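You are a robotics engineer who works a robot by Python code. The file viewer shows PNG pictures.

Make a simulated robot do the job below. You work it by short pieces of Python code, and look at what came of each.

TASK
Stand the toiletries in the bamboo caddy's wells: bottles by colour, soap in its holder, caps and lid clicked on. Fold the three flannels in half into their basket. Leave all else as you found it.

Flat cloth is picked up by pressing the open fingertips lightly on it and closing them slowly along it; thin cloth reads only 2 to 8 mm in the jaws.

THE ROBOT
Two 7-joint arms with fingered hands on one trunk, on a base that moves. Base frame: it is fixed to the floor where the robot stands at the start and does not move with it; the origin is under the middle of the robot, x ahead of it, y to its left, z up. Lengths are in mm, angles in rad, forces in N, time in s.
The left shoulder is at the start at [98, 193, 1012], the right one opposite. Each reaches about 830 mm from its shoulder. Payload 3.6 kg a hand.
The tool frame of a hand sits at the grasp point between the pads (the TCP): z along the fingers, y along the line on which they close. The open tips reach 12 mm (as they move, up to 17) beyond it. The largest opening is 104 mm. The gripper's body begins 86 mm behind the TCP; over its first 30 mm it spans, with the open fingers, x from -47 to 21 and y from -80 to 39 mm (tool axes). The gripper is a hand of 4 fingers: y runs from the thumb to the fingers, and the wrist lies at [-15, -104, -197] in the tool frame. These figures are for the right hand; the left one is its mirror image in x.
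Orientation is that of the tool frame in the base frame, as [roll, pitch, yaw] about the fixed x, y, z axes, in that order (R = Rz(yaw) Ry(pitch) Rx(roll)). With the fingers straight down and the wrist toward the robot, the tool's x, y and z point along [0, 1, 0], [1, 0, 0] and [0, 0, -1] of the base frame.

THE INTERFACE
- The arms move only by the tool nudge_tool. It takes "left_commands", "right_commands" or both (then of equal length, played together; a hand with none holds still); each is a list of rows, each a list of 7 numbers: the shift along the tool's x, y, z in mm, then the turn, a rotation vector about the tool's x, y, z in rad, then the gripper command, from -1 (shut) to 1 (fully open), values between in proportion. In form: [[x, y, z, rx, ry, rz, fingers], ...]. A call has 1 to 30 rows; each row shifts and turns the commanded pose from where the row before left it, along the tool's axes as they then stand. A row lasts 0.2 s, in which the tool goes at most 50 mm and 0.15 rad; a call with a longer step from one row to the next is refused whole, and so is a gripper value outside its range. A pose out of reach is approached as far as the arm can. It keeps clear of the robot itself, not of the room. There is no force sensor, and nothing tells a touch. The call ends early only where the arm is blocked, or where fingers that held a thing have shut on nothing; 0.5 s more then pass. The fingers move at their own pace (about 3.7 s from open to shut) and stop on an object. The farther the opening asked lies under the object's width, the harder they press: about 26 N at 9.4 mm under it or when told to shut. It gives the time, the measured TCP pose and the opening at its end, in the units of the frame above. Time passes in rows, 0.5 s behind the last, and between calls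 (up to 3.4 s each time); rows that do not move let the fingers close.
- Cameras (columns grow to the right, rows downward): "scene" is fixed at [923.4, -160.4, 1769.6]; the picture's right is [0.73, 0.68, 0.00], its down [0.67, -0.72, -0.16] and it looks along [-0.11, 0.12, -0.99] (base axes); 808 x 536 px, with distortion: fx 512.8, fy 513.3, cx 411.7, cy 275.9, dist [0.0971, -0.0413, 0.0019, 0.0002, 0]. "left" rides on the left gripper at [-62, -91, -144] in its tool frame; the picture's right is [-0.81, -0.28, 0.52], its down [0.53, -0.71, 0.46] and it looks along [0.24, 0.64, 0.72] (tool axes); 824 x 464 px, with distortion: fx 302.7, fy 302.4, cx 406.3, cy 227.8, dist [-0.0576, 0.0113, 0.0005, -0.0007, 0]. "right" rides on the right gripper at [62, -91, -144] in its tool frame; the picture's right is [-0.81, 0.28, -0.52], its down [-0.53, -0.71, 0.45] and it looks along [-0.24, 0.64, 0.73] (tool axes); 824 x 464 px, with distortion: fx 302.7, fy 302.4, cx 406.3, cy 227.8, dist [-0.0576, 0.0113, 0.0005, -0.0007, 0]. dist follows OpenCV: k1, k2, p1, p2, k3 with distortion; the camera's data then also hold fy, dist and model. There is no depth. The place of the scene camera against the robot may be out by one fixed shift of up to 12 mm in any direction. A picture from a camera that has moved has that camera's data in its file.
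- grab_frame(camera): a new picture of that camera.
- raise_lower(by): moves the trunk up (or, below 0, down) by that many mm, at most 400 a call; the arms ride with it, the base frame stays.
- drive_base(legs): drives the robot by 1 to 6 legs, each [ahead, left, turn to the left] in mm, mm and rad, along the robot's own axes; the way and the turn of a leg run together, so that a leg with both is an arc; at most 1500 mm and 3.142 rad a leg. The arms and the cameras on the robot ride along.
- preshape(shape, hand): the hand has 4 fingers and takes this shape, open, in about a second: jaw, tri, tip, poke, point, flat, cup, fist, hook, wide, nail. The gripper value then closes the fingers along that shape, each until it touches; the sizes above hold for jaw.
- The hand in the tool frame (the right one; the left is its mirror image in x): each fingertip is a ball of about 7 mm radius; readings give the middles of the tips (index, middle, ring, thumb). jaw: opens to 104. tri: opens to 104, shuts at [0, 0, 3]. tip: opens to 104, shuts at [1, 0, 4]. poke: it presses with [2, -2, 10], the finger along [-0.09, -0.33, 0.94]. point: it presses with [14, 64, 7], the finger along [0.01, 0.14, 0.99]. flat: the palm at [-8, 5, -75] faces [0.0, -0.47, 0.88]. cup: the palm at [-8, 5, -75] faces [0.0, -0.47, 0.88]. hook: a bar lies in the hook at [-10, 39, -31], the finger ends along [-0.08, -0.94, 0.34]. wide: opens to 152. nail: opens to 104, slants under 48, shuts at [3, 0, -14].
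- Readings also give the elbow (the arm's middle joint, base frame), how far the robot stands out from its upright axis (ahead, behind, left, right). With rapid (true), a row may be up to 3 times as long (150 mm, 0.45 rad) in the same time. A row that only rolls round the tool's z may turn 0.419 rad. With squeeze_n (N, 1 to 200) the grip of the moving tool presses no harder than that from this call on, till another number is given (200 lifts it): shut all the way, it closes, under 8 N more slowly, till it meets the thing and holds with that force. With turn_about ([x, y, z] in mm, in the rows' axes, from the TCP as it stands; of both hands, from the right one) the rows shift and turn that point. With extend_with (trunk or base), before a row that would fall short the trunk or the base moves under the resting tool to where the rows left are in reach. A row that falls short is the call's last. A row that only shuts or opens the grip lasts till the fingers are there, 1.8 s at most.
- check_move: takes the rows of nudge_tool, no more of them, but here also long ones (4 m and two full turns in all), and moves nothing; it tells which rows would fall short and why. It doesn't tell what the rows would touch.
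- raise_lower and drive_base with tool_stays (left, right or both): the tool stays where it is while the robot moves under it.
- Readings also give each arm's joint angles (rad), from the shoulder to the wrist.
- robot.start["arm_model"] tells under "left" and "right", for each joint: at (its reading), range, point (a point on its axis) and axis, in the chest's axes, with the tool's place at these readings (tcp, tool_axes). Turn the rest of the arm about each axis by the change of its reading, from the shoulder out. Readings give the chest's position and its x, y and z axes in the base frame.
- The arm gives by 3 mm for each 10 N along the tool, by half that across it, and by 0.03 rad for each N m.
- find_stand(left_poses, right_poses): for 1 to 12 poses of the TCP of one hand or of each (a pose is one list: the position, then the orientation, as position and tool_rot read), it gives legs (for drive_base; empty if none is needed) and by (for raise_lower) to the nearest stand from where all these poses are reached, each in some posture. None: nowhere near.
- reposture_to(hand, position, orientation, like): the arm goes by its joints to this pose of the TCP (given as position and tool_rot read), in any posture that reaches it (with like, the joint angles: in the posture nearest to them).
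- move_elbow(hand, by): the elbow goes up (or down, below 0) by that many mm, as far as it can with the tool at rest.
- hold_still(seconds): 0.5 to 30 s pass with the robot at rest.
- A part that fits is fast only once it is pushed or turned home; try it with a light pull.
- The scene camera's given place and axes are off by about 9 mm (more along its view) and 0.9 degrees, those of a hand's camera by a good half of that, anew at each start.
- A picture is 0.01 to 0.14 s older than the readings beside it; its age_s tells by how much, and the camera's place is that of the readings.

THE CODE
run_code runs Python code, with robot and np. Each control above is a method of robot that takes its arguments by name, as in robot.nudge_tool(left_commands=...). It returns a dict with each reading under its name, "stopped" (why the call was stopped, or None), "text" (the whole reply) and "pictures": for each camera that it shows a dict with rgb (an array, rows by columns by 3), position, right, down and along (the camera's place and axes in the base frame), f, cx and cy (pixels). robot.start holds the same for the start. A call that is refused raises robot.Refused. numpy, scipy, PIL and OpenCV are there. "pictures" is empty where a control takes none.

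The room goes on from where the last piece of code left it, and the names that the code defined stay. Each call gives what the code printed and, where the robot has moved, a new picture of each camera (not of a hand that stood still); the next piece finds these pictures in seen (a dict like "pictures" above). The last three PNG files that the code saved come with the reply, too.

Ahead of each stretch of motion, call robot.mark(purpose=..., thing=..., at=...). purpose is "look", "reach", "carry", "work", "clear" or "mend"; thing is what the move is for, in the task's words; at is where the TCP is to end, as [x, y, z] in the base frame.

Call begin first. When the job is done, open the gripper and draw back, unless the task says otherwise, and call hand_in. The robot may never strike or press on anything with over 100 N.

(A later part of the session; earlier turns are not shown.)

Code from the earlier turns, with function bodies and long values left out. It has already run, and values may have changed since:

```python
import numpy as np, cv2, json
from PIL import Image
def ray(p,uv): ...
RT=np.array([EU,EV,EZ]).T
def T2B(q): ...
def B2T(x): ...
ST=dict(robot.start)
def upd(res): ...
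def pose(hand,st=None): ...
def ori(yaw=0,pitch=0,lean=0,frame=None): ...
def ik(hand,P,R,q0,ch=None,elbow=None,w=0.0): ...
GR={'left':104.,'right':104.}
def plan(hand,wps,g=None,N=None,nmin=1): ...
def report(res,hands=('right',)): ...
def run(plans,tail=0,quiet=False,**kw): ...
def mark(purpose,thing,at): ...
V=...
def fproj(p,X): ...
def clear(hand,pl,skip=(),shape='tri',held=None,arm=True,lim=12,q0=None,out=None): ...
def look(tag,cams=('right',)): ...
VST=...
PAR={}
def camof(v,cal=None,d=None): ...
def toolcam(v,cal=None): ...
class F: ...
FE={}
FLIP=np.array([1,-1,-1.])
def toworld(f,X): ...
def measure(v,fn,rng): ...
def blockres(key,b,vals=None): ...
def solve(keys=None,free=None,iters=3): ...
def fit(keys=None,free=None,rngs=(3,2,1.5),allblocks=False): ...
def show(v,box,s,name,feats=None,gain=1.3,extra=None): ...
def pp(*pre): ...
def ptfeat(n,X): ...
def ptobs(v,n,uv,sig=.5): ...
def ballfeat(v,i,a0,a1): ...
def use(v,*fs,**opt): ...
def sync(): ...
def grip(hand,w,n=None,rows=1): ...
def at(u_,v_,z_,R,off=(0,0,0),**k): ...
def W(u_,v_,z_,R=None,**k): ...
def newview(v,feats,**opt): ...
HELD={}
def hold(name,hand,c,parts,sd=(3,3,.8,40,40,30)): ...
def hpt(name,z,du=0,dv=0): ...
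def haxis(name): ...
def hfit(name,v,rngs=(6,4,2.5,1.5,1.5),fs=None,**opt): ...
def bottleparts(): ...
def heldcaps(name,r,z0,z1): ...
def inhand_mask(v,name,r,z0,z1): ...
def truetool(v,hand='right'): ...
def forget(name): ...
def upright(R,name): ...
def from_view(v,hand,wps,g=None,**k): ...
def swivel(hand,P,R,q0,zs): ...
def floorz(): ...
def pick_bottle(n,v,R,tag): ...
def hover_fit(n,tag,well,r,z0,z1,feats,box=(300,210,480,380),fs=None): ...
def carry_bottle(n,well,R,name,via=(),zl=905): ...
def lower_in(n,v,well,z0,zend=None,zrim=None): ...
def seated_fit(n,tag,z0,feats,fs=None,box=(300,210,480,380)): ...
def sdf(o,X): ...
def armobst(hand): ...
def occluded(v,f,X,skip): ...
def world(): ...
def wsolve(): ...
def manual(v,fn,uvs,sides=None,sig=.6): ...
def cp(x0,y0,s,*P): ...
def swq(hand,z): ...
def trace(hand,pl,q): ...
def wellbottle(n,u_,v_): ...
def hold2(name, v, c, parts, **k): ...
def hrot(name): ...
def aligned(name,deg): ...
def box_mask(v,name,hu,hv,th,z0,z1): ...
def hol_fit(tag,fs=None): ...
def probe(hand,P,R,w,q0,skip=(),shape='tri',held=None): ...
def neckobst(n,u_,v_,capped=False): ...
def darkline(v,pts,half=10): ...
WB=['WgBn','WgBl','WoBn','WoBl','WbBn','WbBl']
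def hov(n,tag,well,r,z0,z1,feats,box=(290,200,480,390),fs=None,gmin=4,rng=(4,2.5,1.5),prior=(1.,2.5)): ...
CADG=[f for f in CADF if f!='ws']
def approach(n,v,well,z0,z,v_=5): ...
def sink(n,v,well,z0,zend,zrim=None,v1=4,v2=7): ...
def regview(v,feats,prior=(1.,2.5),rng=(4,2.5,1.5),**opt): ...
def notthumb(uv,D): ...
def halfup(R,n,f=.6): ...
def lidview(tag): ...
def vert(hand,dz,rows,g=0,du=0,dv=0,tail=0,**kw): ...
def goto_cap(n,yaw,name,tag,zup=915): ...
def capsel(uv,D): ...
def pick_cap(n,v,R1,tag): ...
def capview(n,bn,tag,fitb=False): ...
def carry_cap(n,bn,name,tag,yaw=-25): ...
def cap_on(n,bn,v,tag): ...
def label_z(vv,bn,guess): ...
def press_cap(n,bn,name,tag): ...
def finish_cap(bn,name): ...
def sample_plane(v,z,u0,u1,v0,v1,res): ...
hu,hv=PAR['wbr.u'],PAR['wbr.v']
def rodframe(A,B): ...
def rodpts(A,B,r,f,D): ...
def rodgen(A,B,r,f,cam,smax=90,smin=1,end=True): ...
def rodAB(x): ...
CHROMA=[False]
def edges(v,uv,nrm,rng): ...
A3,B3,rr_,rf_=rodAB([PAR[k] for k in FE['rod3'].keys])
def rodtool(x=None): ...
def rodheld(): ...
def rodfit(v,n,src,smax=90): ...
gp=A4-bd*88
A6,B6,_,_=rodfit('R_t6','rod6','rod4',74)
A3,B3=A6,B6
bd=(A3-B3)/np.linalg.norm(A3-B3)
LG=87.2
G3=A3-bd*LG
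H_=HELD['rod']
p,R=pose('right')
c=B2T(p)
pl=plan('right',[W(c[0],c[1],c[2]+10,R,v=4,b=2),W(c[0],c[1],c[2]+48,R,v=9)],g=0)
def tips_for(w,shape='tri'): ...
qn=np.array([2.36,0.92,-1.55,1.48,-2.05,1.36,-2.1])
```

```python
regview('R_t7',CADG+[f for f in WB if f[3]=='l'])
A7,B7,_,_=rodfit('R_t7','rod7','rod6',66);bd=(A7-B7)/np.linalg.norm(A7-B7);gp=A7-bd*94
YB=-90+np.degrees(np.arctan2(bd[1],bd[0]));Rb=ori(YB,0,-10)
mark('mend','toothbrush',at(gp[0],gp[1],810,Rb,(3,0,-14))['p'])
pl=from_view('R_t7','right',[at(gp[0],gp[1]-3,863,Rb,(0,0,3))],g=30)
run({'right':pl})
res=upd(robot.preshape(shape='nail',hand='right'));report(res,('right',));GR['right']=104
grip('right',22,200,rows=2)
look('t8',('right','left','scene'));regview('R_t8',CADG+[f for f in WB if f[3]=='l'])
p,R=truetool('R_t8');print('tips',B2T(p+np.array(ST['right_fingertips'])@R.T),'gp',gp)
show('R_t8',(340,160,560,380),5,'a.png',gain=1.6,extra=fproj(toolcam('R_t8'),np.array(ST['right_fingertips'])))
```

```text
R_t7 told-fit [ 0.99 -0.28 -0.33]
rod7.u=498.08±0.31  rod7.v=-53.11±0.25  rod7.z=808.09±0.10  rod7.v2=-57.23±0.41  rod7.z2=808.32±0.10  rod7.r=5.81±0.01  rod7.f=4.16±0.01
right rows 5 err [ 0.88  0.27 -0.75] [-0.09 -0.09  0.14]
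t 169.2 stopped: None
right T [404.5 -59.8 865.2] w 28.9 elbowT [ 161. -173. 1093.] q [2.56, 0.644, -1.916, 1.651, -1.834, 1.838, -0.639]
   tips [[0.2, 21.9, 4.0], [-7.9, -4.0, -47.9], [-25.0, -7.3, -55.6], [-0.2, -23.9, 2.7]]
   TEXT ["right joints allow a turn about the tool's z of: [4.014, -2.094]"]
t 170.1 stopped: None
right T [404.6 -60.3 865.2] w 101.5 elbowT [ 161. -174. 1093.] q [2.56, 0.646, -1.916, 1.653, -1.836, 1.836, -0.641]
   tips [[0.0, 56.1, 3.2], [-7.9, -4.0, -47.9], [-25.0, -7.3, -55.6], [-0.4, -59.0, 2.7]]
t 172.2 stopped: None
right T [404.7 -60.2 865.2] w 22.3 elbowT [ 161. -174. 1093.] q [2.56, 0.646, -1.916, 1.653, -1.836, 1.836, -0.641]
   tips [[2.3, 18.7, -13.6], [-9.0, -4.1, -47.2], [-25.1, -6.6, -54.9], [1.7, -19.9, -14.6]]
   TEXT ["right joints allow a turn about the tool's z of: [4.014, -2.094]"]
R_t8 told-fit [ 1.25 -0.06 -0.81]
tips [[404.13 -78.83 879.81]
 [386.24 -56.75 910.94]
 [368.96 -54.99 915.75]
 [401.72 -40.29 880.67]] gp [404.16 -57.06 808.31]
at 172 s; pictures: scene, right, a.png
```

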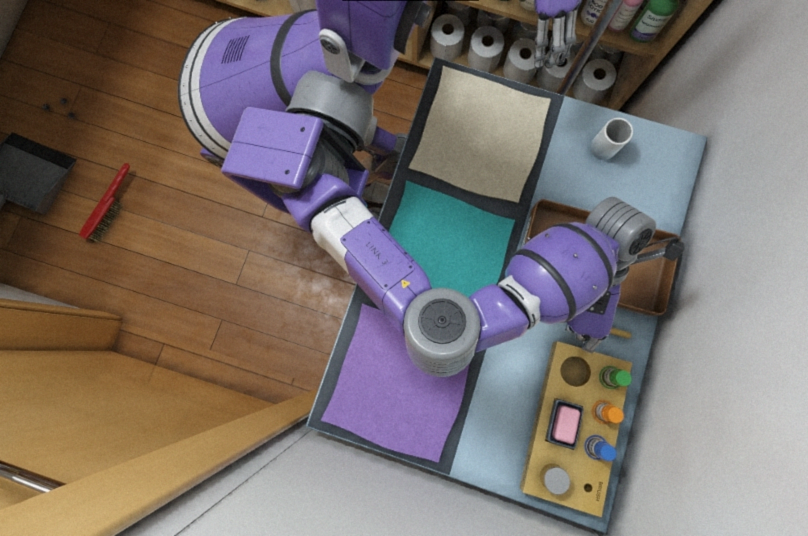

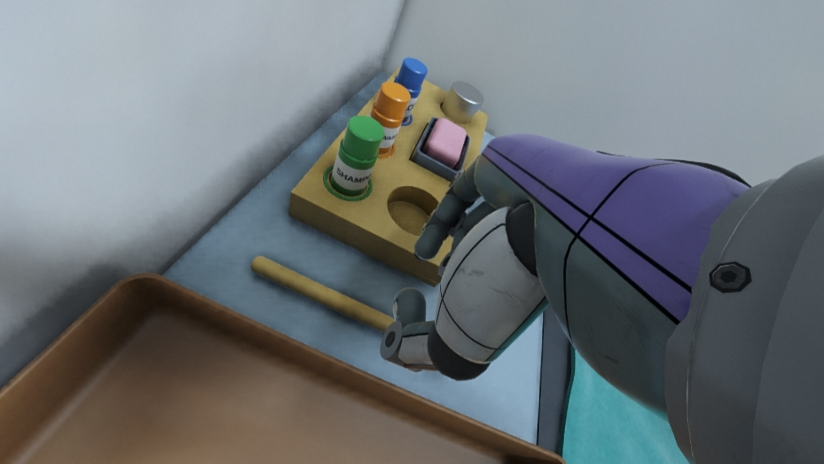

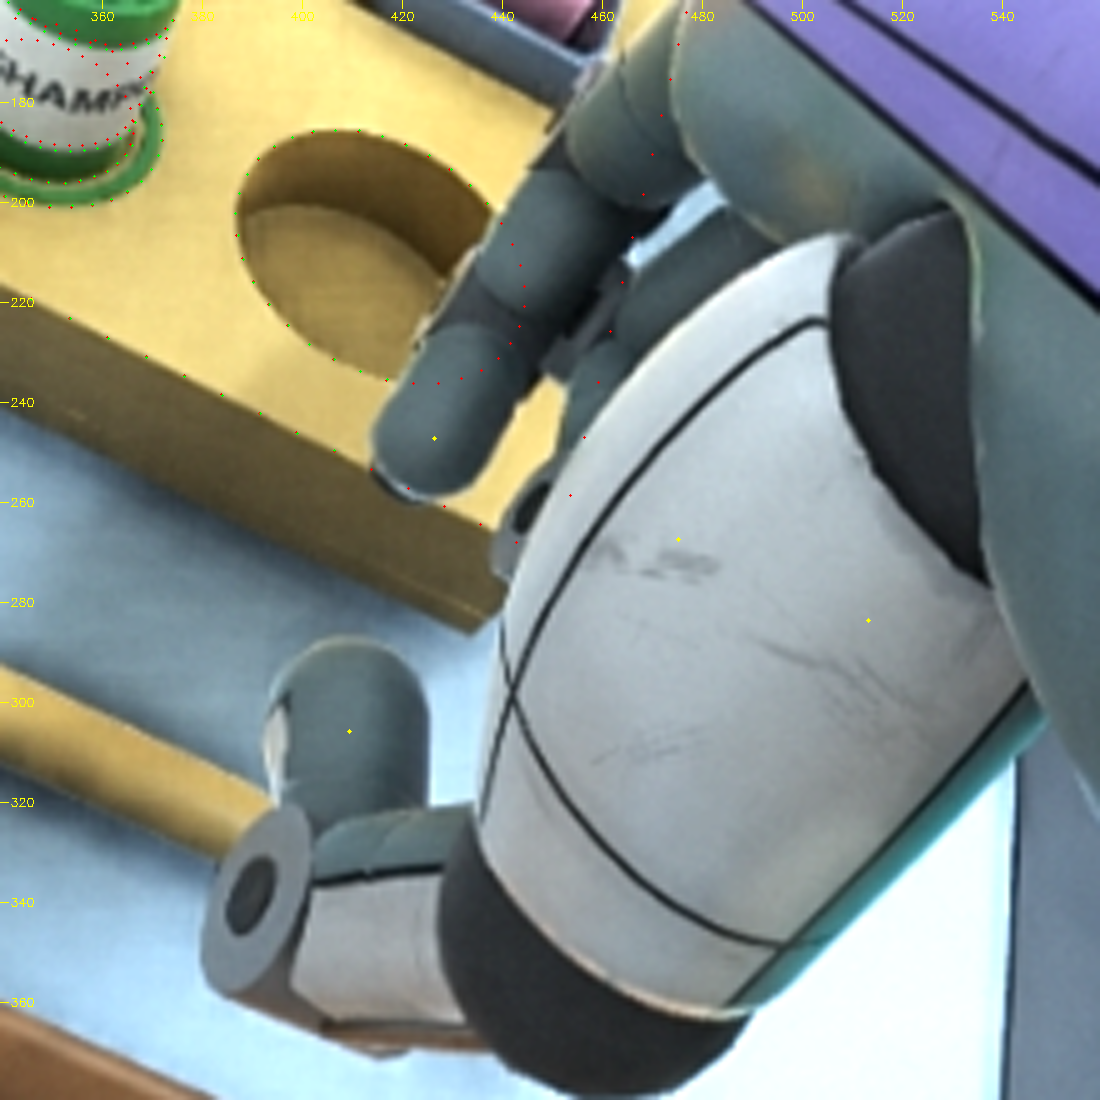

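```python
def backx(v,uv,x):
    t=toolcam(v);d=ray(t,np.array(uv,float));o=t['position'];return o+d*(x-o[0])/d[0]
for x in(8,10,12):
    print(x,'tip shape IP',backx('R_t6',(397.5,299),x).round(1),np.linalg.norm((backx('R_t6',(397.5,299),x)-[1.2,-11,3.2])[1:]).round(1),' nail IP',backx('R_t8',(390,339),x+1).round(1),np.linalg.norm((backx('R_t8',(390,339),x+1)-[1.7,-19.9,-14.6])[1:]).round(1))
    print('   disc rim',[backx('R_t8',q,x+1).round(1) for q in[(385,358.5),(380,350),(397,320.5),(398,348)]])
for q in[(415,370),(460,378),(440,369)]: print('outer',q,backx('R_t8',q,2).round(1))
print('index DIP',backx('R_t8',(435,218),5).round(1),'PIP',backx('R_t8',(457,190),7).round(1), 'nail',backx('R_t8',(417,257),2).round(1),'thumb nail',backx('R_t8',(395,304),2).round(1))
crop_=V['S_t8'][1]['rgb'][280:380,540:660];Image.fromarray(cv2.resize(crop_,None,fx=9,fy=9,interpolation=cv2.INTER_CUBIC)).save('a.png')
Image.fromarray(V['L_t8'][1]['rgb']).save('b.png')
print([ (k,round(v,1)) for k,v in PAR.items() if k.startswith('bas') or k.startswith('cad')])
```

```text
8 tip shape IP [  8.  -18.8 -12.6] 17.6  nail IP [  9.  -42.4 -22.4] 23.8
   disc rim [array([  9. , -51. , -24.1]), array([  9. , -46.1, -15.9]), array([  9. , -33.9, -23.2]), array([  9. , -48.1, -32.9])]
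10 tip shape IP [ 10.  -21.6 -17.7] 23.5  nail IP [ 11.  -44.3 -27.2] 27.4
   disc rim [array([ 11. , -52.6, -28.8]), array([ 11. , -47.9, -20.9]), array([ 11. , -36.1, -27.9]), array([ 11. , -49.8, -37.2])]
12 tip shape IP [ 12.  -24.5 -22.8] 29.3  nail IP [ 13.  -46.2 -32. ] 31.5
   disc rim [array([ 13. , -54.1, -33.5]), array([ 13. , -49.6, -26. ]), array([ 13. , -38.4, -32.7]), array([ 13. , -51.4, -41.6])]
outer (415, 370) [  2.  -54.2 -37.6]
outer (460, 378) [  2.  -59.5 -64.7]
outer (440, 369) [  2.  -55.6 -53.5]
index DIP [  5.   37.5 -18.6] PIP [  7.   43.5 -40.3] nail [ 2.  16.3 -4.3] thumb nail [  2.  -13.3   3.7]
[('cad.u', np.float64(441.0)), ('cad.v', np.float64(-233.4)), ('cad.hu', np.float64(65.8)), ('cad.hv', np.float64(129.5)), ('cad.th', np.float64(2.3)), ('bas.u', np.float64(397.2)), ('bas.v', np.float64(60.8)), ('bas.hu', np.float64(130.9)), ('bas.hv', np.float64(74.7)), ('bas.th', np.float64(2.1)), ('bas.z', np.float64(844.2)), ('bas.iu', 128.0), ('bas.iv', 71.0), ('bas.zf', 808.0)]
at 172 s; pictures: a.png, b.png
```

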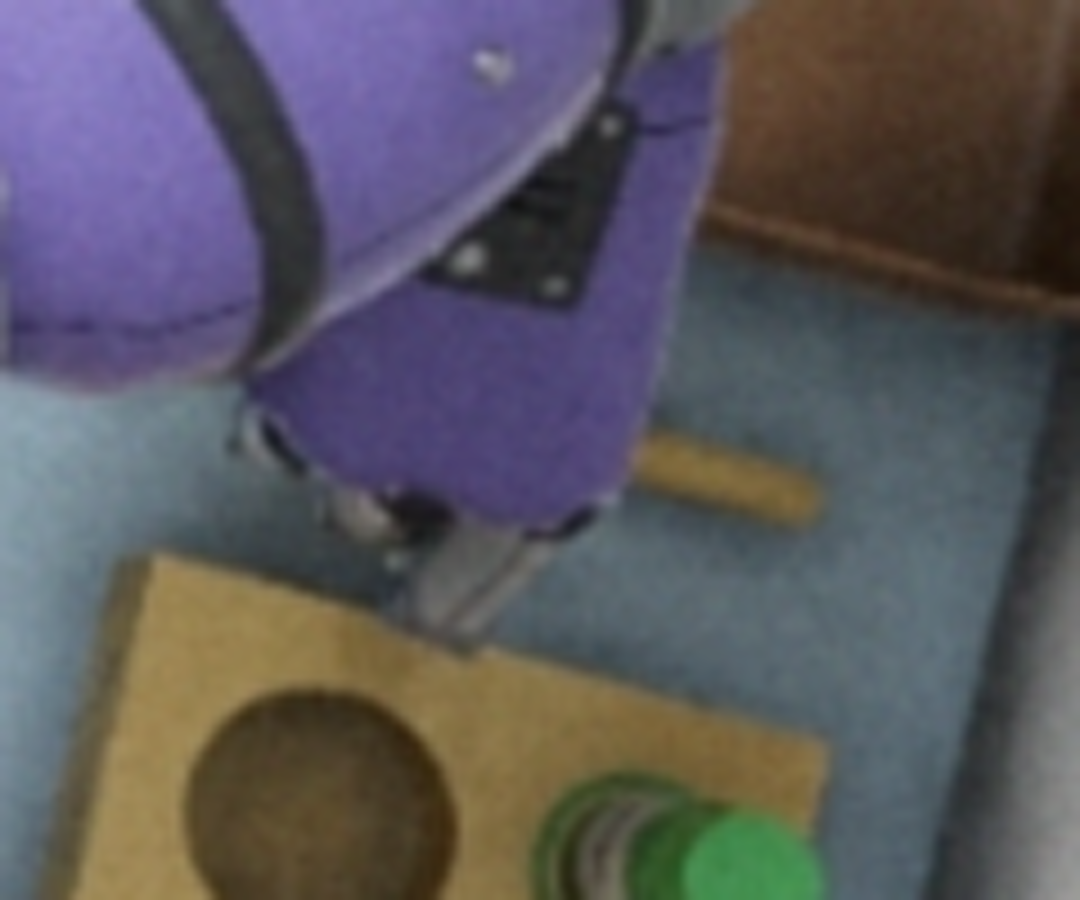

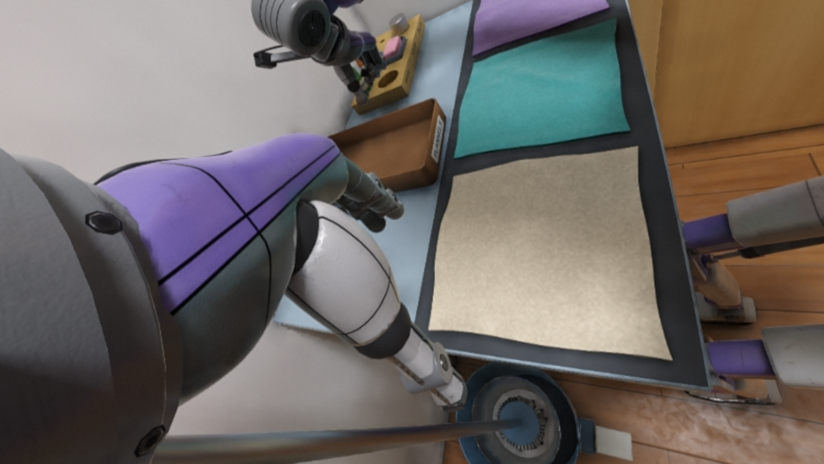

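```python
ims=[]
t_=toolcam('R_t5')
for v in['R_e1','R_t2','R_e2']:
    x0,y0,s=360,270,8;c_=cv2.resize(np.clip(V[v][1]['rgb'][y0:y0+110,x0:x0+160]*1.5,0,255).astype(np.uint8),None,fx=s,fy=s,interpolation=cv2.INTER_CUBIC).copy()
    tp=np.array(VST[v]['right_fingertips'])[3];print(v,tp,VST[v]['right_grip_width'])
    for z in range(0,-81,-10):
        for y in range(-20,-61,-5):
            q=fproj(t_,np.array([0,y,z]))[0];X,Y=int((q[0]-x0+.5)*s),int((q[1]-y0+.5)*s);cv2.circle(c_,(X,Y),2,(255,0,0),-1)
            if y%10==0 and z%20==0: cv2.putText(c_,f'{y},{z}',(X+3,Y),0,.4,(255,255,0),1)
    ims.append(c_)
Image.fromarray(ims[0]).save('a.png');Image.fromarray(ims[1]).save('b.png')
# the head, rectified
ims=[]
for v,z in[('R_t4',813.5),('R_t7',813.5),('R_h2',813.5),('R_b2',813.5)]:
    im=sample_plane(v,z,335,395,-72,-8,10).copy()
    for u_ in range(340,395,10): x=int((u_-335)*10);cv2.line(im,(x,0),(x,640),(255,0,0),1);cv2.putText(im,str(u_),(x+2,12),0,.4,(255,0,0),1)
    for v_ in range(-70,-8,10): y=int((-8-v_)*10);cv2.line(im,(0,y),(600,y),(255,0,0),1);cv2.putText(im,str(v_),(2,y-2),0,.4,(255,0,0),1)
    ims.append(im)
Image.fromarray(np.concatenate([np.concatenate(ims[:2],1),np.concatenate(ims[2:],1)])).save('c.png')
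```

```text
R_e1 [  0.7 -27.2   2.5] 38.8
R_t2 [ -0.3 -20.    3.3] 25.2
R_e2 [  0.3 -16.3   2.3] 15.6
at 172 s; pictures: a.png, b.png, c.png
```

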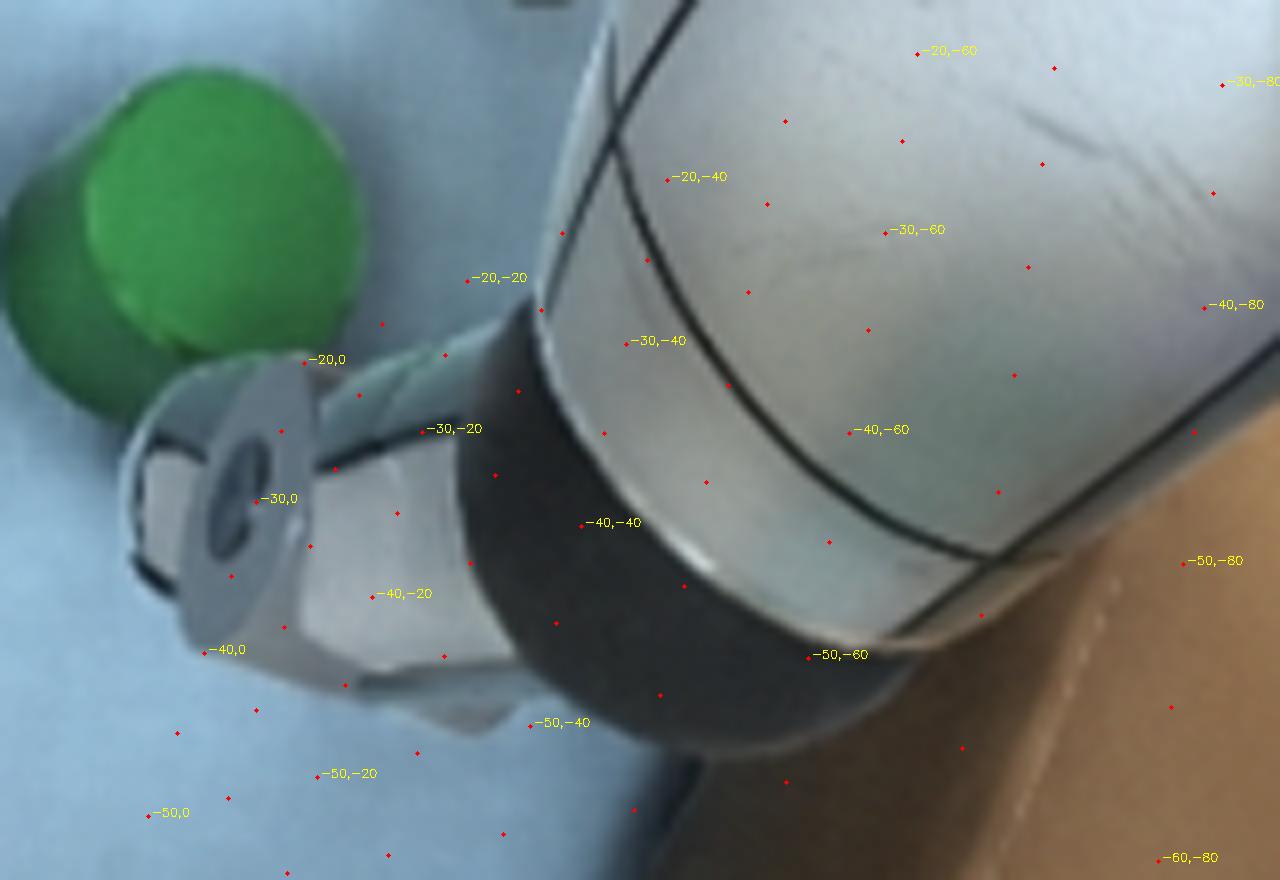

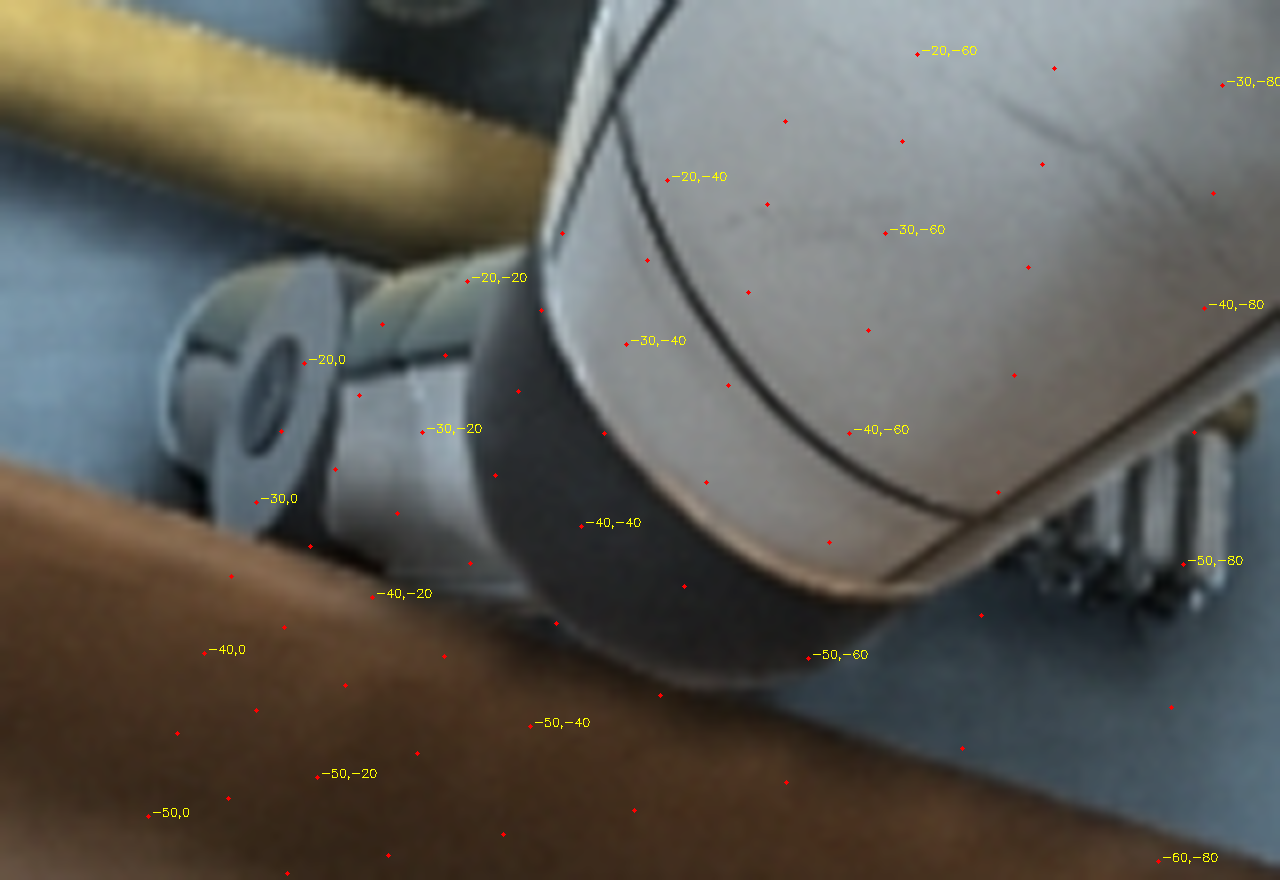

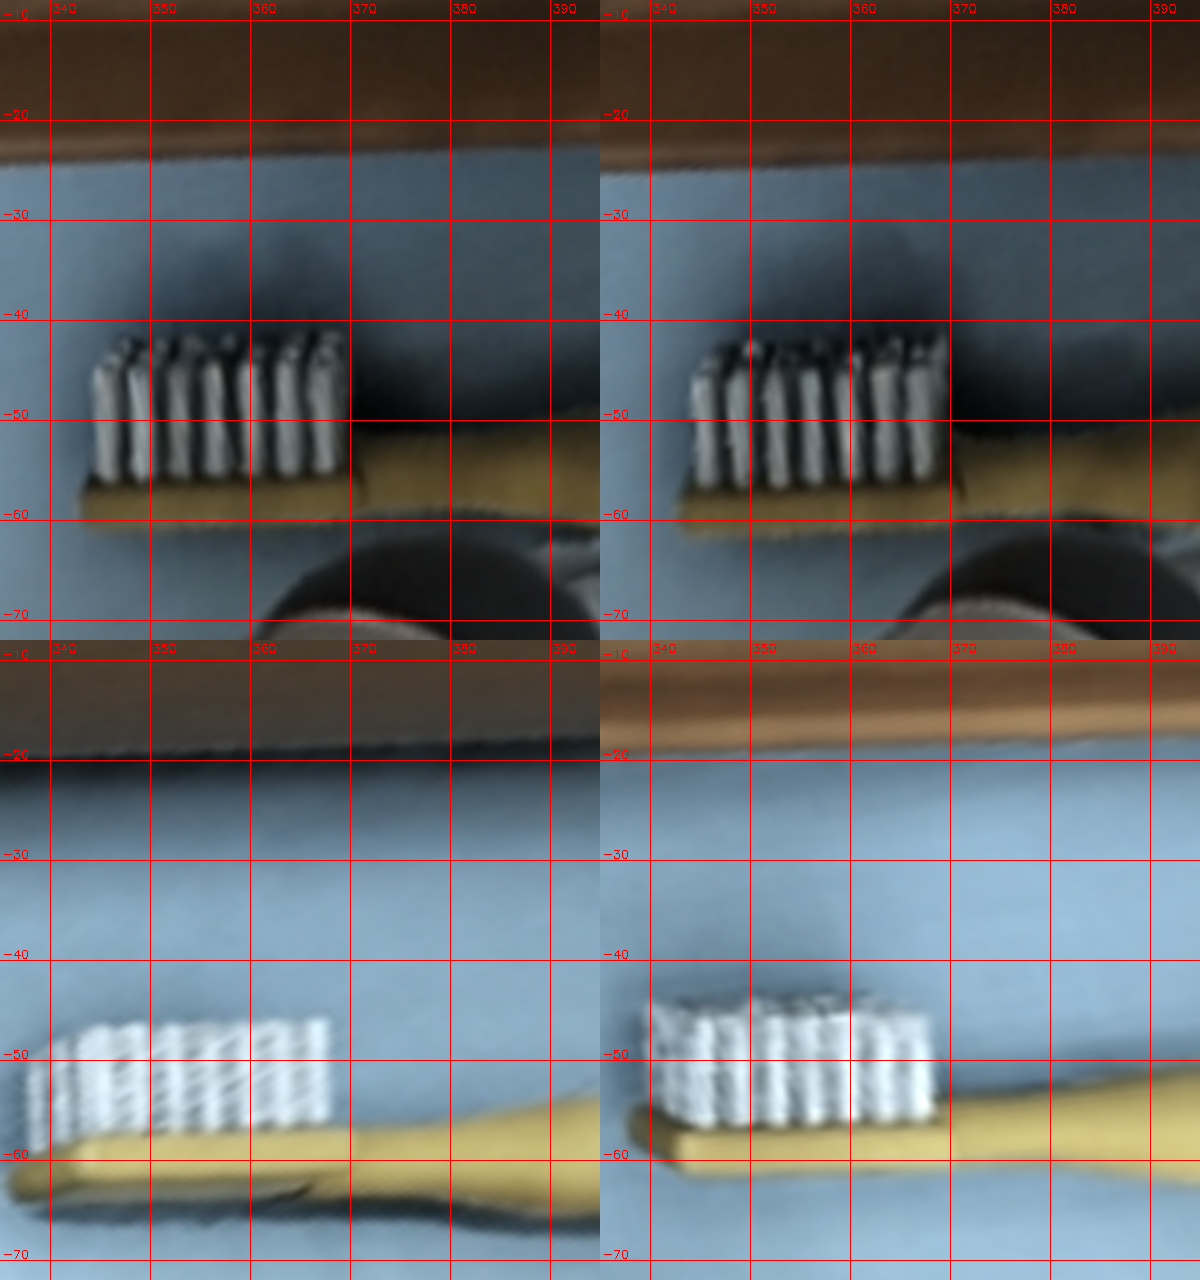

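```python
for a,Lg in[(0,141),(4,141)]:
  d=np.array([np.cos(np.radians(a)),0,np.sin(np.radians(a))]);end=np.array([0,4,6.])+d*Lg
  for ze in(floorz(),845,875):
    print('a',a,'end z',ze)
    for yaw in (-15,-10,-5,0):
      R_=ori(yaw,0,90-a);w=at(hu,hv,ze,R_,end)
      cl,e,q=probe('right',w['p'],R_,26,qn,skip=('brush',),shape='tri');
      _,_,E,Wp=ik('right',w['p'],R_,q)
      print('  ',yaw,cl,e,q,'elbow',B2T(E).round(),'wrist',B2T(Wp).round())
  R_=ori(-88,-2,-a);w=at(357,-54,810.5,R_,(0,0,3.5));cl,e,q=probe('right',w['p'],R_,24,np.array(ST['right_joint angles']),shape='tri');print('pick',cl,e,q)
```

```text
a 0 end z 812.3586551544963
   -15 {'back': 0.7} 0.0 [ 2.48  0.65 -2.24  1.17 -2.73  1.57 -2.77] elbow [ 166. -177. 1062.] wrist [428. -99. 968.]
   -10 {'back': 7.1} 0.0 [ 2.5   0.72 -2.24  1.29 -2.79  1.54 -2.76] elbow [ 152. -195. 1066.] wrist [ 409. -105.  968.]
   -5 {'back': 10.2} 0.0 [ 2.53  0.79 -2.23  1.4  -2.86  1.5  -2.76] elbow [ 138. -213. 1068.] wrist [ 390. -112.  968.]
   0 {'back': 13.6} 0.0 [ 2.62  0.81 -2.37  1.49 -2.86  1.43 -2.69] elbow [ 126. -220. 1084.] wrist [ 372. -120.  968.]
a 0 end z 845
   -15 {'back': 0.7} 0.0 [ 2.54  0.65 -2.23  1.18 -2.72  1.57 -2.83] elbow [ 161. -179. 1078.] wrist [ 428.  -99. 1001.]
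   -10 {'back': 7.1} 0.0 [ 2.56  0.73 -2.22  1.3  -2.78  1.54 -2.82] elbow [ 147. -198. 1080.] wrist [ 409. -105. 1001.]
   -5 {'back': 10.2} 0.0 [ 2.58  0.8  -2.2   1.41 -2.85  1.5  -2.83] elbow [ 132. -216. 1080.] wrist [ 390. -112. 1001.]
   0 {'back': 13.6} 0.0 [ 2.65  0.85 -2.29  1.5  -2.86  1.43 -2.79] elbow [ 118. -227. 1090.] wrist [ 372. -120. 1001.]
a 0 end z 875
   -15 {'back': 0.7} 0.0 [ 2.59  0.66 -2.22  1.18 -2.7   1.57 -2.89] elbow [ 157. -180. 1091.] wrist [ 428.  -99. 1031.]
   -10 {'back': 7.1} 0.0 [ 2.62  0.73 -2.21  1.3  -2.76  1.54 -2.89] elbow [ 142. -199. 1093.] wrist [ 409. -105. 1031.]
   -5 {'back': 10.2} 0.0 [ 2.63  0.81 -2.18  1.41 -2.83  1.49 -2.9 ] elbow [ 127. -217. 1091.] wrist [ 390. -112. 1031.]
   0 {'back': 13.6} 0.0 [ 2.67  0.87 -2.21  1.5  -2.86  1.43 -2.89] elbow [ 112. -231. 1093.] wrist [ 372. -120. 1031.]
pick {'table': -1.9, 'basket': 8.1, 'caddy': 13.4} 0.0 [ 2.49  0.67 -1.93  1.72 -1.74  1.86 -0.62]
a 4 end z 812.3586551544963
   -15 {'back': 1.0} 0.0 [ 2.49  0.66 -2.2   1.18 -2.7   1.56 -2.77] elbow [ 162. -181. 1066.] wrist [ 428. -101.  982.]
   -10 {'back': 7.3} 0.0 [ 2.51  0.74 -2.19  1.3  -2.76  1.53 -2.76] elbow [ 148. -200. 1068.] wrist [ 409. -106.  982.]
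   -5 {'back': 10.3} 0.0 [ 2.53  0.81 -2.18  1.4  -2.83  1.48 -2.77] elbow [ 134. -217. 1068.] wrist [ 390. -113.  982.]
   0 {'back': 13.6} 0.0 [ 2.58  0.87 -2.23  1.49 -2.86  1.42 -2.75] elbow [ 120. -230. 1074.] wrist [ 372. -122.  982.]
a 4 end z 845
   -15 {'back': 1.0} 0.0 [ 2.55  0.67 -2.19  1.19 -2.68  1.56 -2.83] elbow [ 158. -182. 1081.] wrist [ 428. -101. 1015.]
   -10 {'back': 7.3} 0.0 [ 2.57  0.74 -2.18  1.3  -2.74  1.53 -2.83] elbow [ 144. -201. 1082.] wrist [ 409. -106. 1015.]
   -5 {'back': 10.3} 0.0 [ 2.58  0.82 -2.16  1.41 -2.8   1.48 -2.84] elbow [ 129. -219. 1081.] wrist [ 390. -113. 1015.]
   0 {'back': 13.6} 0.0 [ 2.59  0.89 -2.13  1.5  -2.86  1.43 -2.86] elbow [ 113. -235. 1077.] wrist [ 372. -122. 1015.]
a 4 end z 875
   -15 {'back': 1.0} 0.0 [ 2.6   0.67 -2.18  1.18 -2.67  1.56 -2.89] elbow [ 154. -182. 1094.] wrist [ 428. -101. 1045.]
   -10 {'back': 7.3} 0.0 [ 2.62  0.74 -2.16  1.3  -2.72  1.52 -2.89] elbow [ 140. -201. 1094.] wrist [ 409. -106. 1045.]
   -5 {'back': 10.3} 0.0 [ 2.63  0.82 -2.14  1.4  -2.78  1.48 -2.91] elbow [ 125. -219. 1092.] wrist [ 390. -113. 1045.]
   0 {'back': 13.6} 0.0 [ 2.63  0.9  -2.1   1.49 -2.84  1.42 -2.93] elbow [ 109. -236. 1086.] wrist [ 372. -122. 1045.]
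pick {'table': -2.5, 'basket': 8.1} 0.0 [ 2.49  0.7  -1.94  1.79 -1.78  1.83 -0.55]
at 172 s; pictures: none, as the robot has not moved
```

```python
Rb=ori(YB,0,-2);hd=np.array([357.,-52.9])
mark('mend','toothbrush',at(hd[0],hd[1],810,Rb,(0,0,3.8))['p'])
res=upd(robot.preshape(shape='tri',hand='right'));GR['right']=104
pl=from_view('R_t8','right',[at(hd[0],hd[1]-4,859,Rb,(0,0,3.8),v=4.4,b=2),at(hd[0],hd[1]-1,826,Rb,(0,0,3.8),v=7)],g=22)
print(len(pl[0])-1)
clear('right',(pl[0],pl[1],np.maximum(22,104-5.6*np.arange(len(pl[0])))),shape='tri',lim=15)
run({'right':pl},tail=1);look('t9');regview('R_t9',CADG+[f for f in WB if f[3]=='l'])
p,R=truetool('R_t9');print('tips',B2T(p+np.array(ST['right_fingertips'])@R.T))
show('R_t9',(330,220,500,380),6,'a.png',['rod7'],gain=1.6,extra=fproj(camof('R_t9'),T2B(np.array([[343,-61.7,813.7],[371,-60.6,813.7],[343,-57.3,813.7],[371,-56.2,813.7],[345,-44.8,812.5],[369,-43.8,812.5]]))))
```

```text
16
clear {'table': (14.2, 16), 'basket': (7.0, 12)} rows 16 ikerr 0.0 elbow [ 161. -179. 1080.] q [ 2.52  0.67 -1.93  1.75 -1.75  1.89 -0.59]
right rows 17 err [ 0.98 -0.12 -1.2 ] [-0.3  -0.42  0.15]
t 177.0 stopped: None
right T [357.8 -54.  828.6] w 21.9 elbowT [ 160. -175. 1090.] q [2.567, 0.649, -2.0, 1.756, -1.721, 1.843, -0.581]
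   tips [[7.7, 18.5, 4.3], [-8.9, 18.3, 4.5], [-25.1, -6.6, -54.9], [-0.1, -19.4, 3.1]]
   TEXT ["right joints allow a turn about the tool's z of: [4.014, -2.094]"]
R_t9 told-fit [ 1.34 -0.76 -1.04]
tips [[365.13 -71.44 825.69]
 [348.55 -71.94 824.88]
 [329.13 -47.62 883.55]
 [355.71 -33.9  826.46]]
at 177 s; pictures: scene, right, a.png
```

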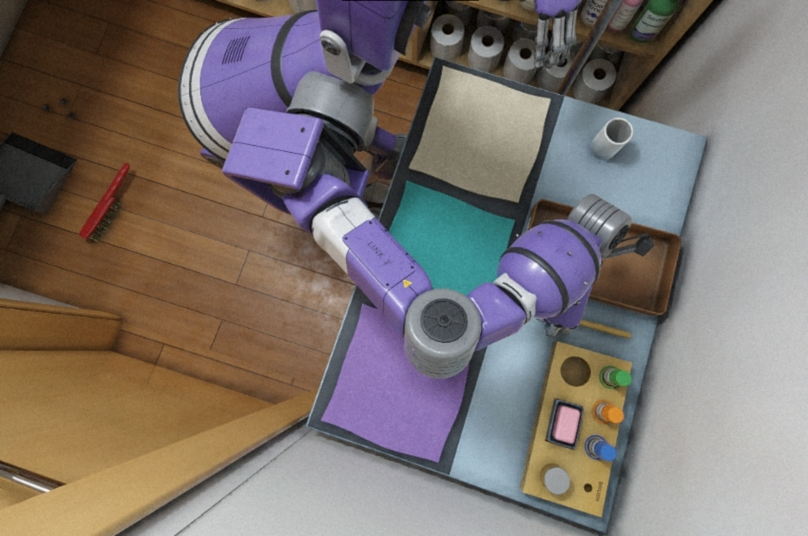

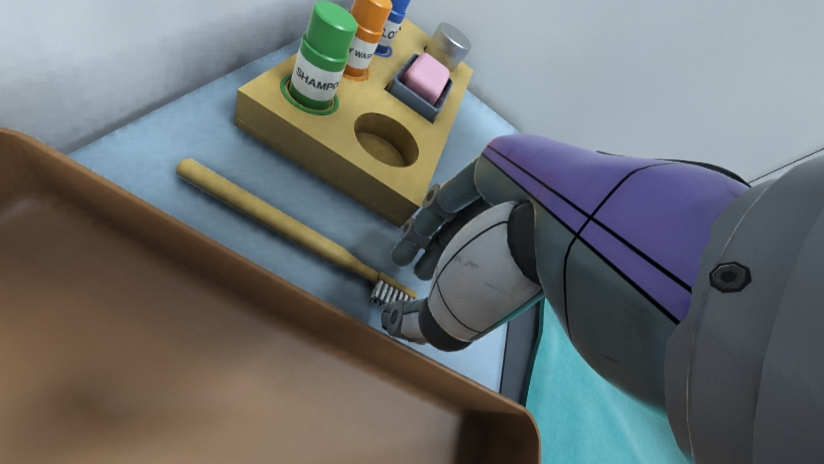

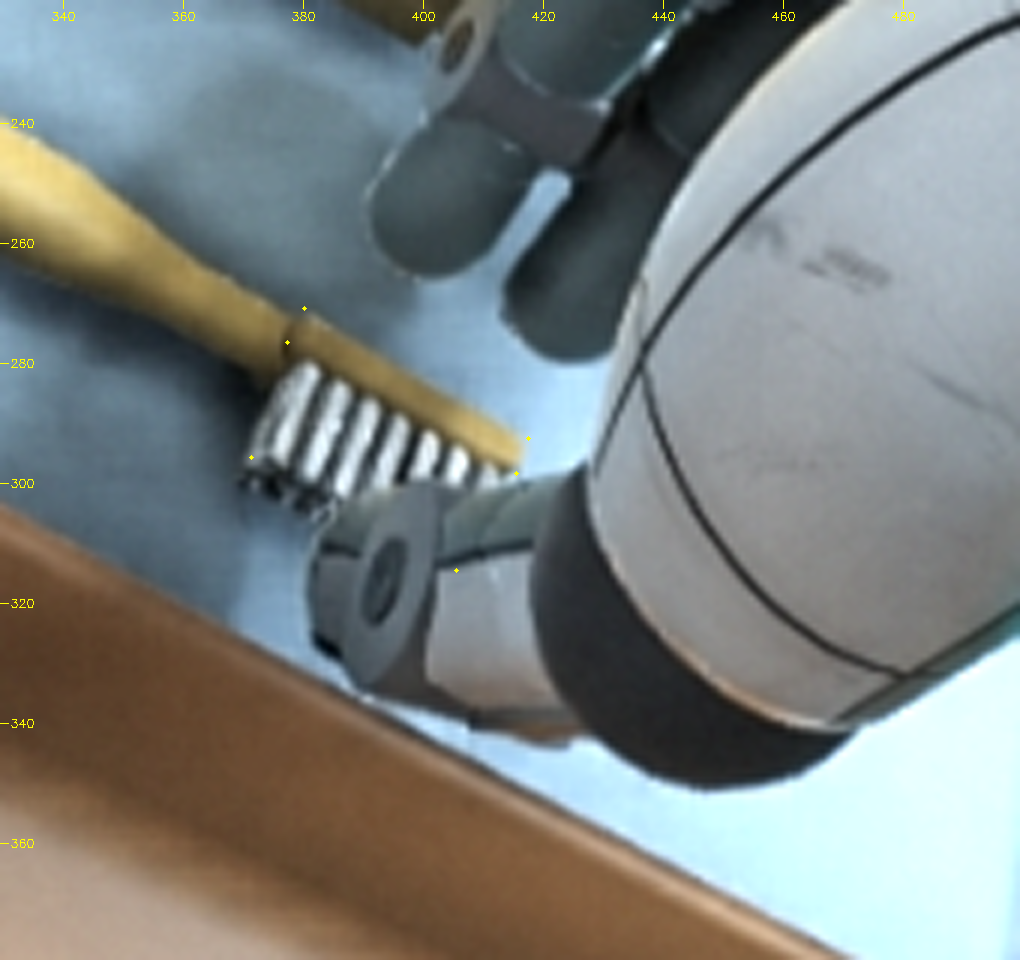

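```python
p,R=truetool('R_t9');c=B2T(p)
pl=from_view('R_t9','right',[W(c[0]+.6,c[1],c[2]-10,R,v=6,b=1),W(c[0]+.6,c[1],c[2]-15.2,R,v=3.5)],g=22)
run({'right':pl});grip('right',0,12)
look('t10');regview('R_t10',CADG+[f for f in WB if f[3]=='l'])
p,R=truetool('R_t10');print('tips',B2T(p+np.array(ST['right_fingertips'])@R.T))
A3,B3,_,_=rodfit('R_t10','rod10','rod7',92)
show('R_t10',(330,220,500,380),6,'a.png',gain=1.6)
```

```text
right rows 4 err [ 1.6  -1.05 -0.34] [ 0.01 -0.29  0.16]
t 178.1 stopped: None
right T [358.7 -54.3 814.1] w 22.3 elbowT [ 162. -174. 1083.] q [2.541, 0.648, -2.009, 1.752, -1.74, 1.822, -0.569]
   tips [[7.7, 18.5, 4.3], [-8.9, 18.3, 4.5], [-25.1, -6.6, -54.9], [-0.1, -19.4, 3.1]]
   TEXT ["right joints allow a turn about the tool's z of: [4.014, -2.094]"]
t 179.4 stopped: None
right T [358.7 -54.2 814.2] w 14.3 elbowT [ 163. -174. 1083.] q [2.539, 0.646, -2.009, 1.752, -1.742, 1.824, -0.567]
   tips [[8.9, 12.9, 4.1], [-8.3, 13.9, 3.4], [-25.4, -7.5, -60.7], [0.7, -12.8, 2.2]]
   TEXT ["right joints allow a turn about the tool's z of: [4.014, -2.094]"]
R_t10 told-fit [ 1.44 -0.77 -1.21]
tips [[366.89 -65.97 811.68]
 [349.73 -67.7  811.74]
 [329.37 -46.95 875.1 ]
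 [357.55 -40.64 813.2 ]]
rod10.u=498.45±0.26  rod10.v=-52.66±0.22  rod10.z=808.09±0.10  rod10.v2=-57.31±0.24  rod10.z2=808.32±0.10  rod10.r=5.81±0.01  rod10.f=4.16±0.01
at 179 s; pictures: scene, right, a.png
```

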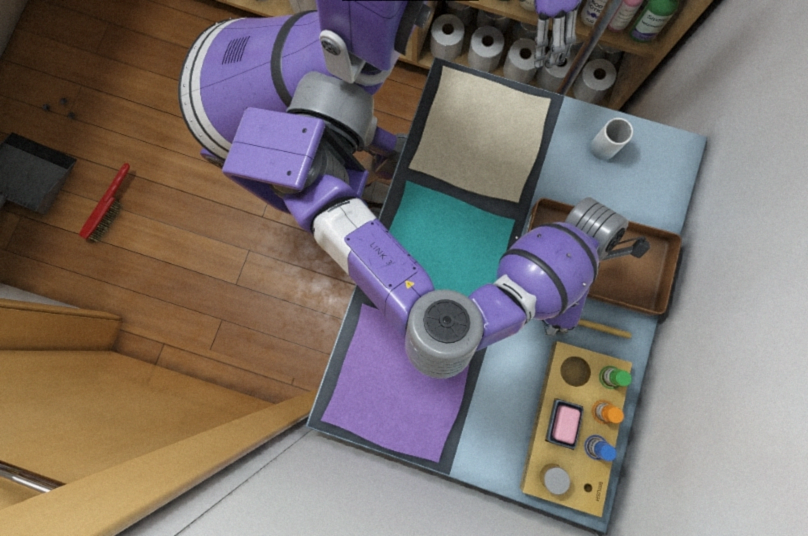

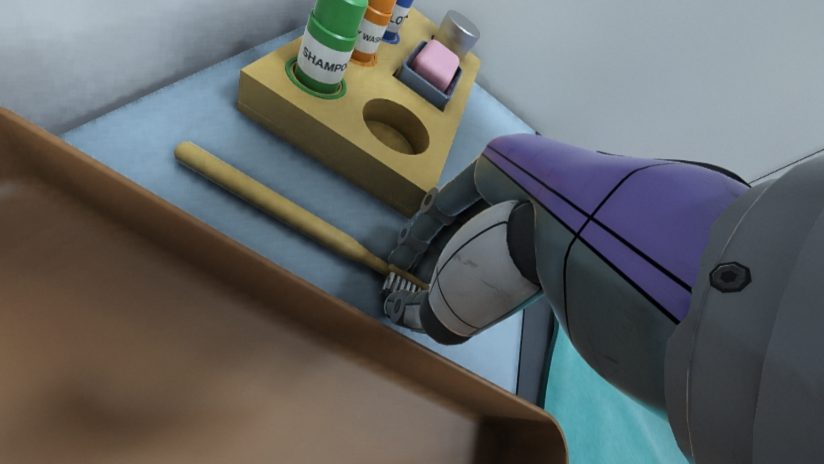

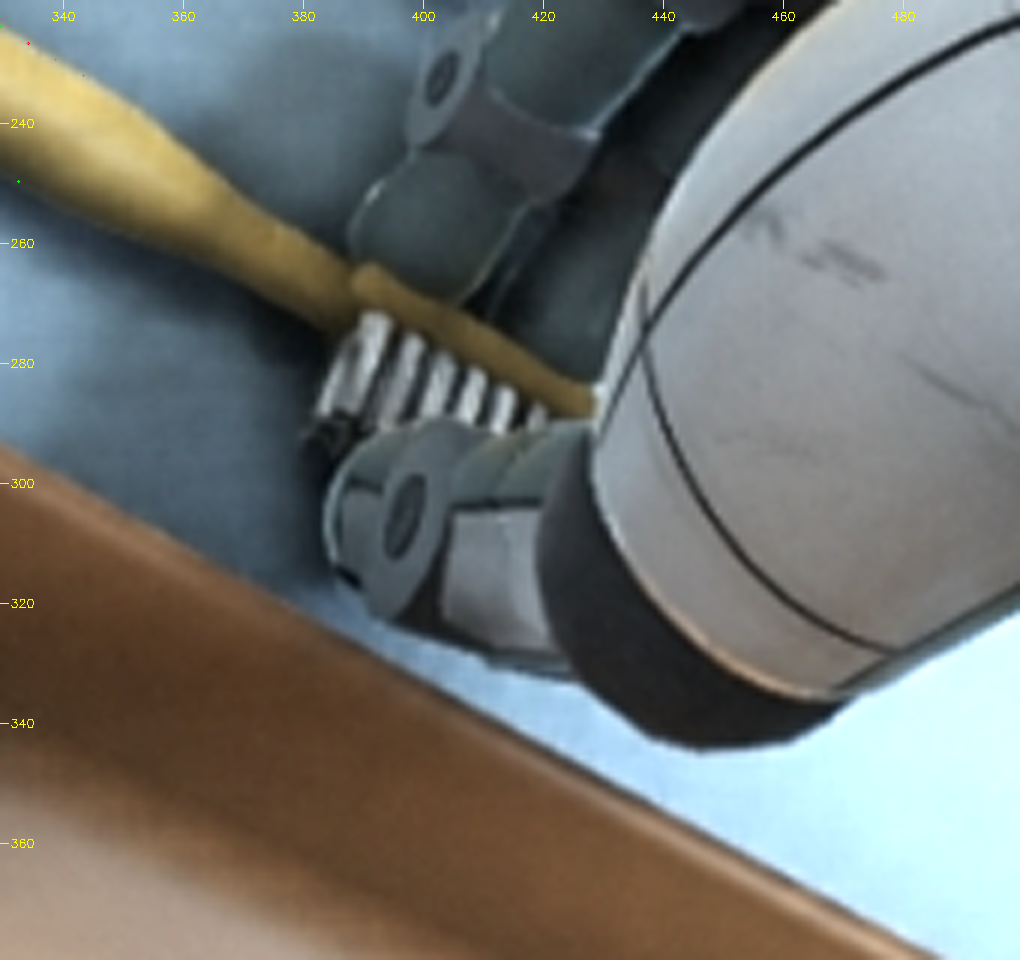

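```python
p,R=pose('right');d=(RT@np.array([0,0,-3.2]))@R/2
res=upd(robot.nudge_tool(right_commands=[[0,0,0,0,0,0,-1]]+[[*map(float,d),-0.012,0,0,-1]]*2,squeeze_n=1));print((pose('right')[0]-p)@RT,ST['right_grip_width'],ST['right_fingertips'])
grip('right',0,12)
look('t11');regview('R_t11',CADG+[f for f in WB if f[3]=='l'])
p,R=truetool('R_t11');print('tips',B2T(p+np.array(ST['right_fingertips'])@R.T))
A3,B3,_,_=rodfit('R_t11','rod11','rod10',92)
show('R_t11',(330,220,500,380),6,'a.png',gain=1.6)
```

```text
[-0.23  0.22 -1.9 ] 15.5 [[9.6, 14.4, 3.8], [-9.1, 14.3, 3.5], [-25.2, -6.8, -61.0], [0.3, -13.9, 3.6]]
t 181.2 stopped: None
right T [358.5 -53.6 812.4] w 12.8 elbowT [ 165. -170. 1082.] q [2.534, 0.634, -2.014, 1.749, -1.747, 1.833, -0.56]
   tips [[8.7, 12.5, 3.9], [-9.1, 14.0, 3.8], [-25.0, -5.4, -61.8], [0.1, -12.7, 3.1]]
   TEXT ["right joints allow a turn about the tool's z of: [3.84, -2.094]"]
R_t11 told-fit [ 1.41 -0.7  -1.18]
tips [[366.43 -65.06 810.26]
 [348.72 -67.3  809.76]
 [329.66 -47.31 874.33]
 [356.77 -40.23 810.22]]
rod11.u=498.27±0.26  rod11.v=-52.64±0.22  rod11.z=808.09±0.10  rod11.v2=-56.54±0.24  rod11.z2=808.32±0.10  rod11.r=5.81±0.01  rod11.f=4.16±0.01
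at 181 s; pictures: scene, a.png
```

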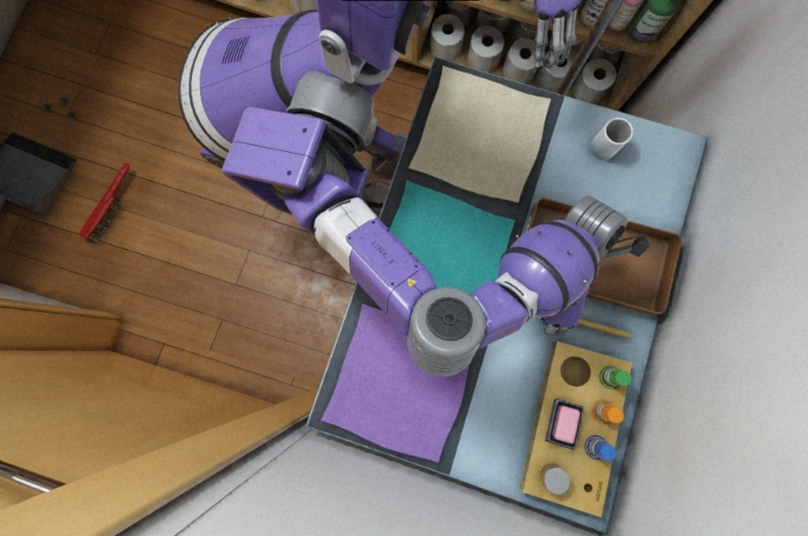

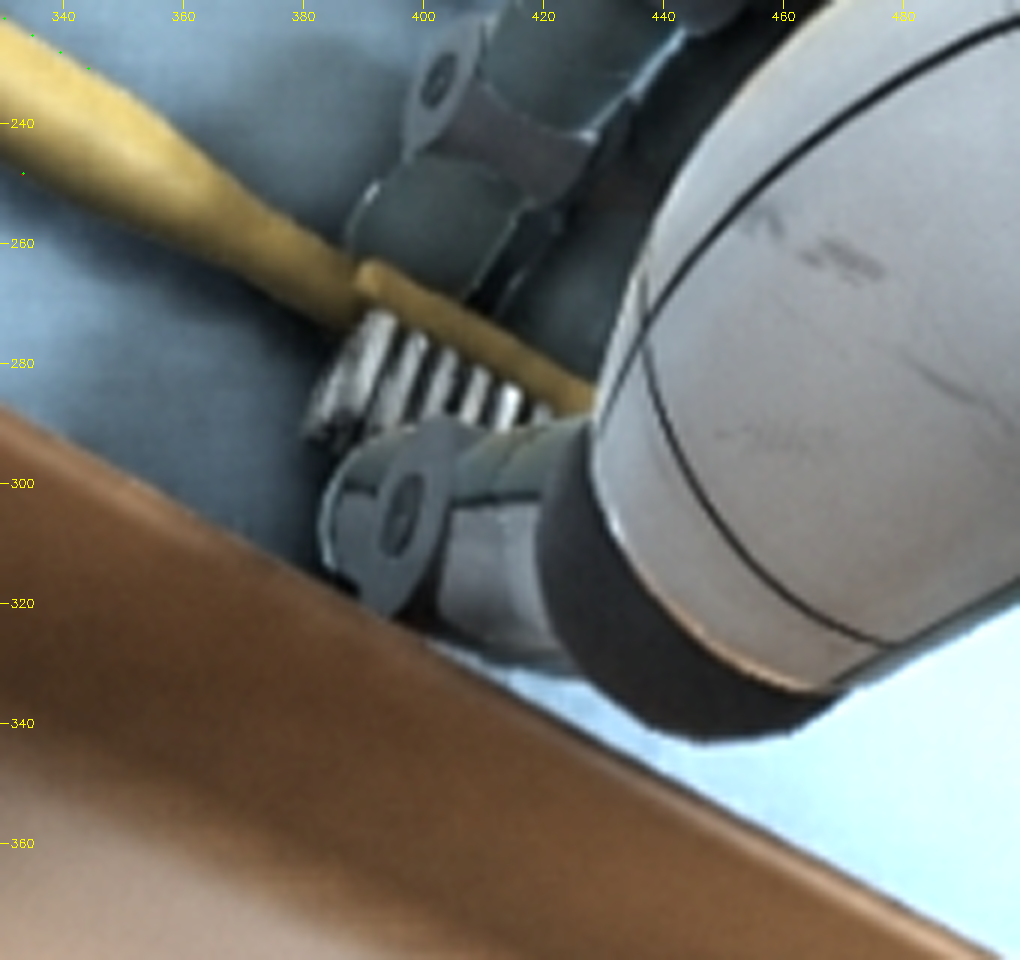

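```python
bd=(A3-B3)/np.linalg.norm(A3-B3);LG=141.;G3=A3-bd*LG
hold2('rod','R_t11',G3,[],sd=(.5,.6,.8,1,30,30));H_=HELD['rod']
FE['h_rod0']=F('h_rod0',H_['ks'],lambda x,D:rodpts(*rodtool(x),rr_,rf_,D)*FLIP,lambda x,cam:rodgen(*rodtool(x),rr_,rf_,cam*FLIP,smax=94),'tool');H_['fs']=['h_rod0']
print(rodtool())
mark('carry','toothbrush',T2B([hu,hv,953]))
p,R=pose('right');c=B2T(p)
pl=plan('right',[W(c[0],c[1],c[2]+10,R,v=4,b=2),W(c[0],c[1]-2,c[2]+48,R,v=10)],g=0)
run({'right':pl});look('t12')
CHROMA[0]=True;hfit('rod','R_t12',rngs=(8,4,2,1.5),nomask=True);CHROMA[0]=False
print(rodtool());show('R_t12',(140,100,500,380),3,'a.png')
```

```text
(array([140.78,   5.53,  10.61]), array([-0.12,  5.27,  5.28]))
right rows 7 err [ 0.38 -0.27 -1.9 ] [-0.01  0.11 -0.  ]
t 183.0 stopped: None
right T [358.9 -55.8 858.5] w 13.4 elbowT [ 157. -173. 1102.] q [2.611, 0.646, -1.972, 1.738, -1.698, 1.904, -0.62]
   tips [[7.9, 13.2, 4.3], [-9.1, 14.0, 3.8], [-25.1, -4.0, -66.4], [0.1, -12.7, 3.1]]
   TEXT ["right joints allow a turn about the tool's z of: [4.014, -2.094]"]
h_rod.x=-0.10±0.48  h_rod.y=0.02±0.43  h_rod.z=-0.13±0.64  h_rod.a=-0.00±1.00  h_rod.b=12.08±7.40  h_rod.c=-17.27±5.20
(array([140.58,   7.89,  12.49]), array([-0.22,  5.24,  5.4 ]))
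at 183 s; pictures: scene, right, a.png
```

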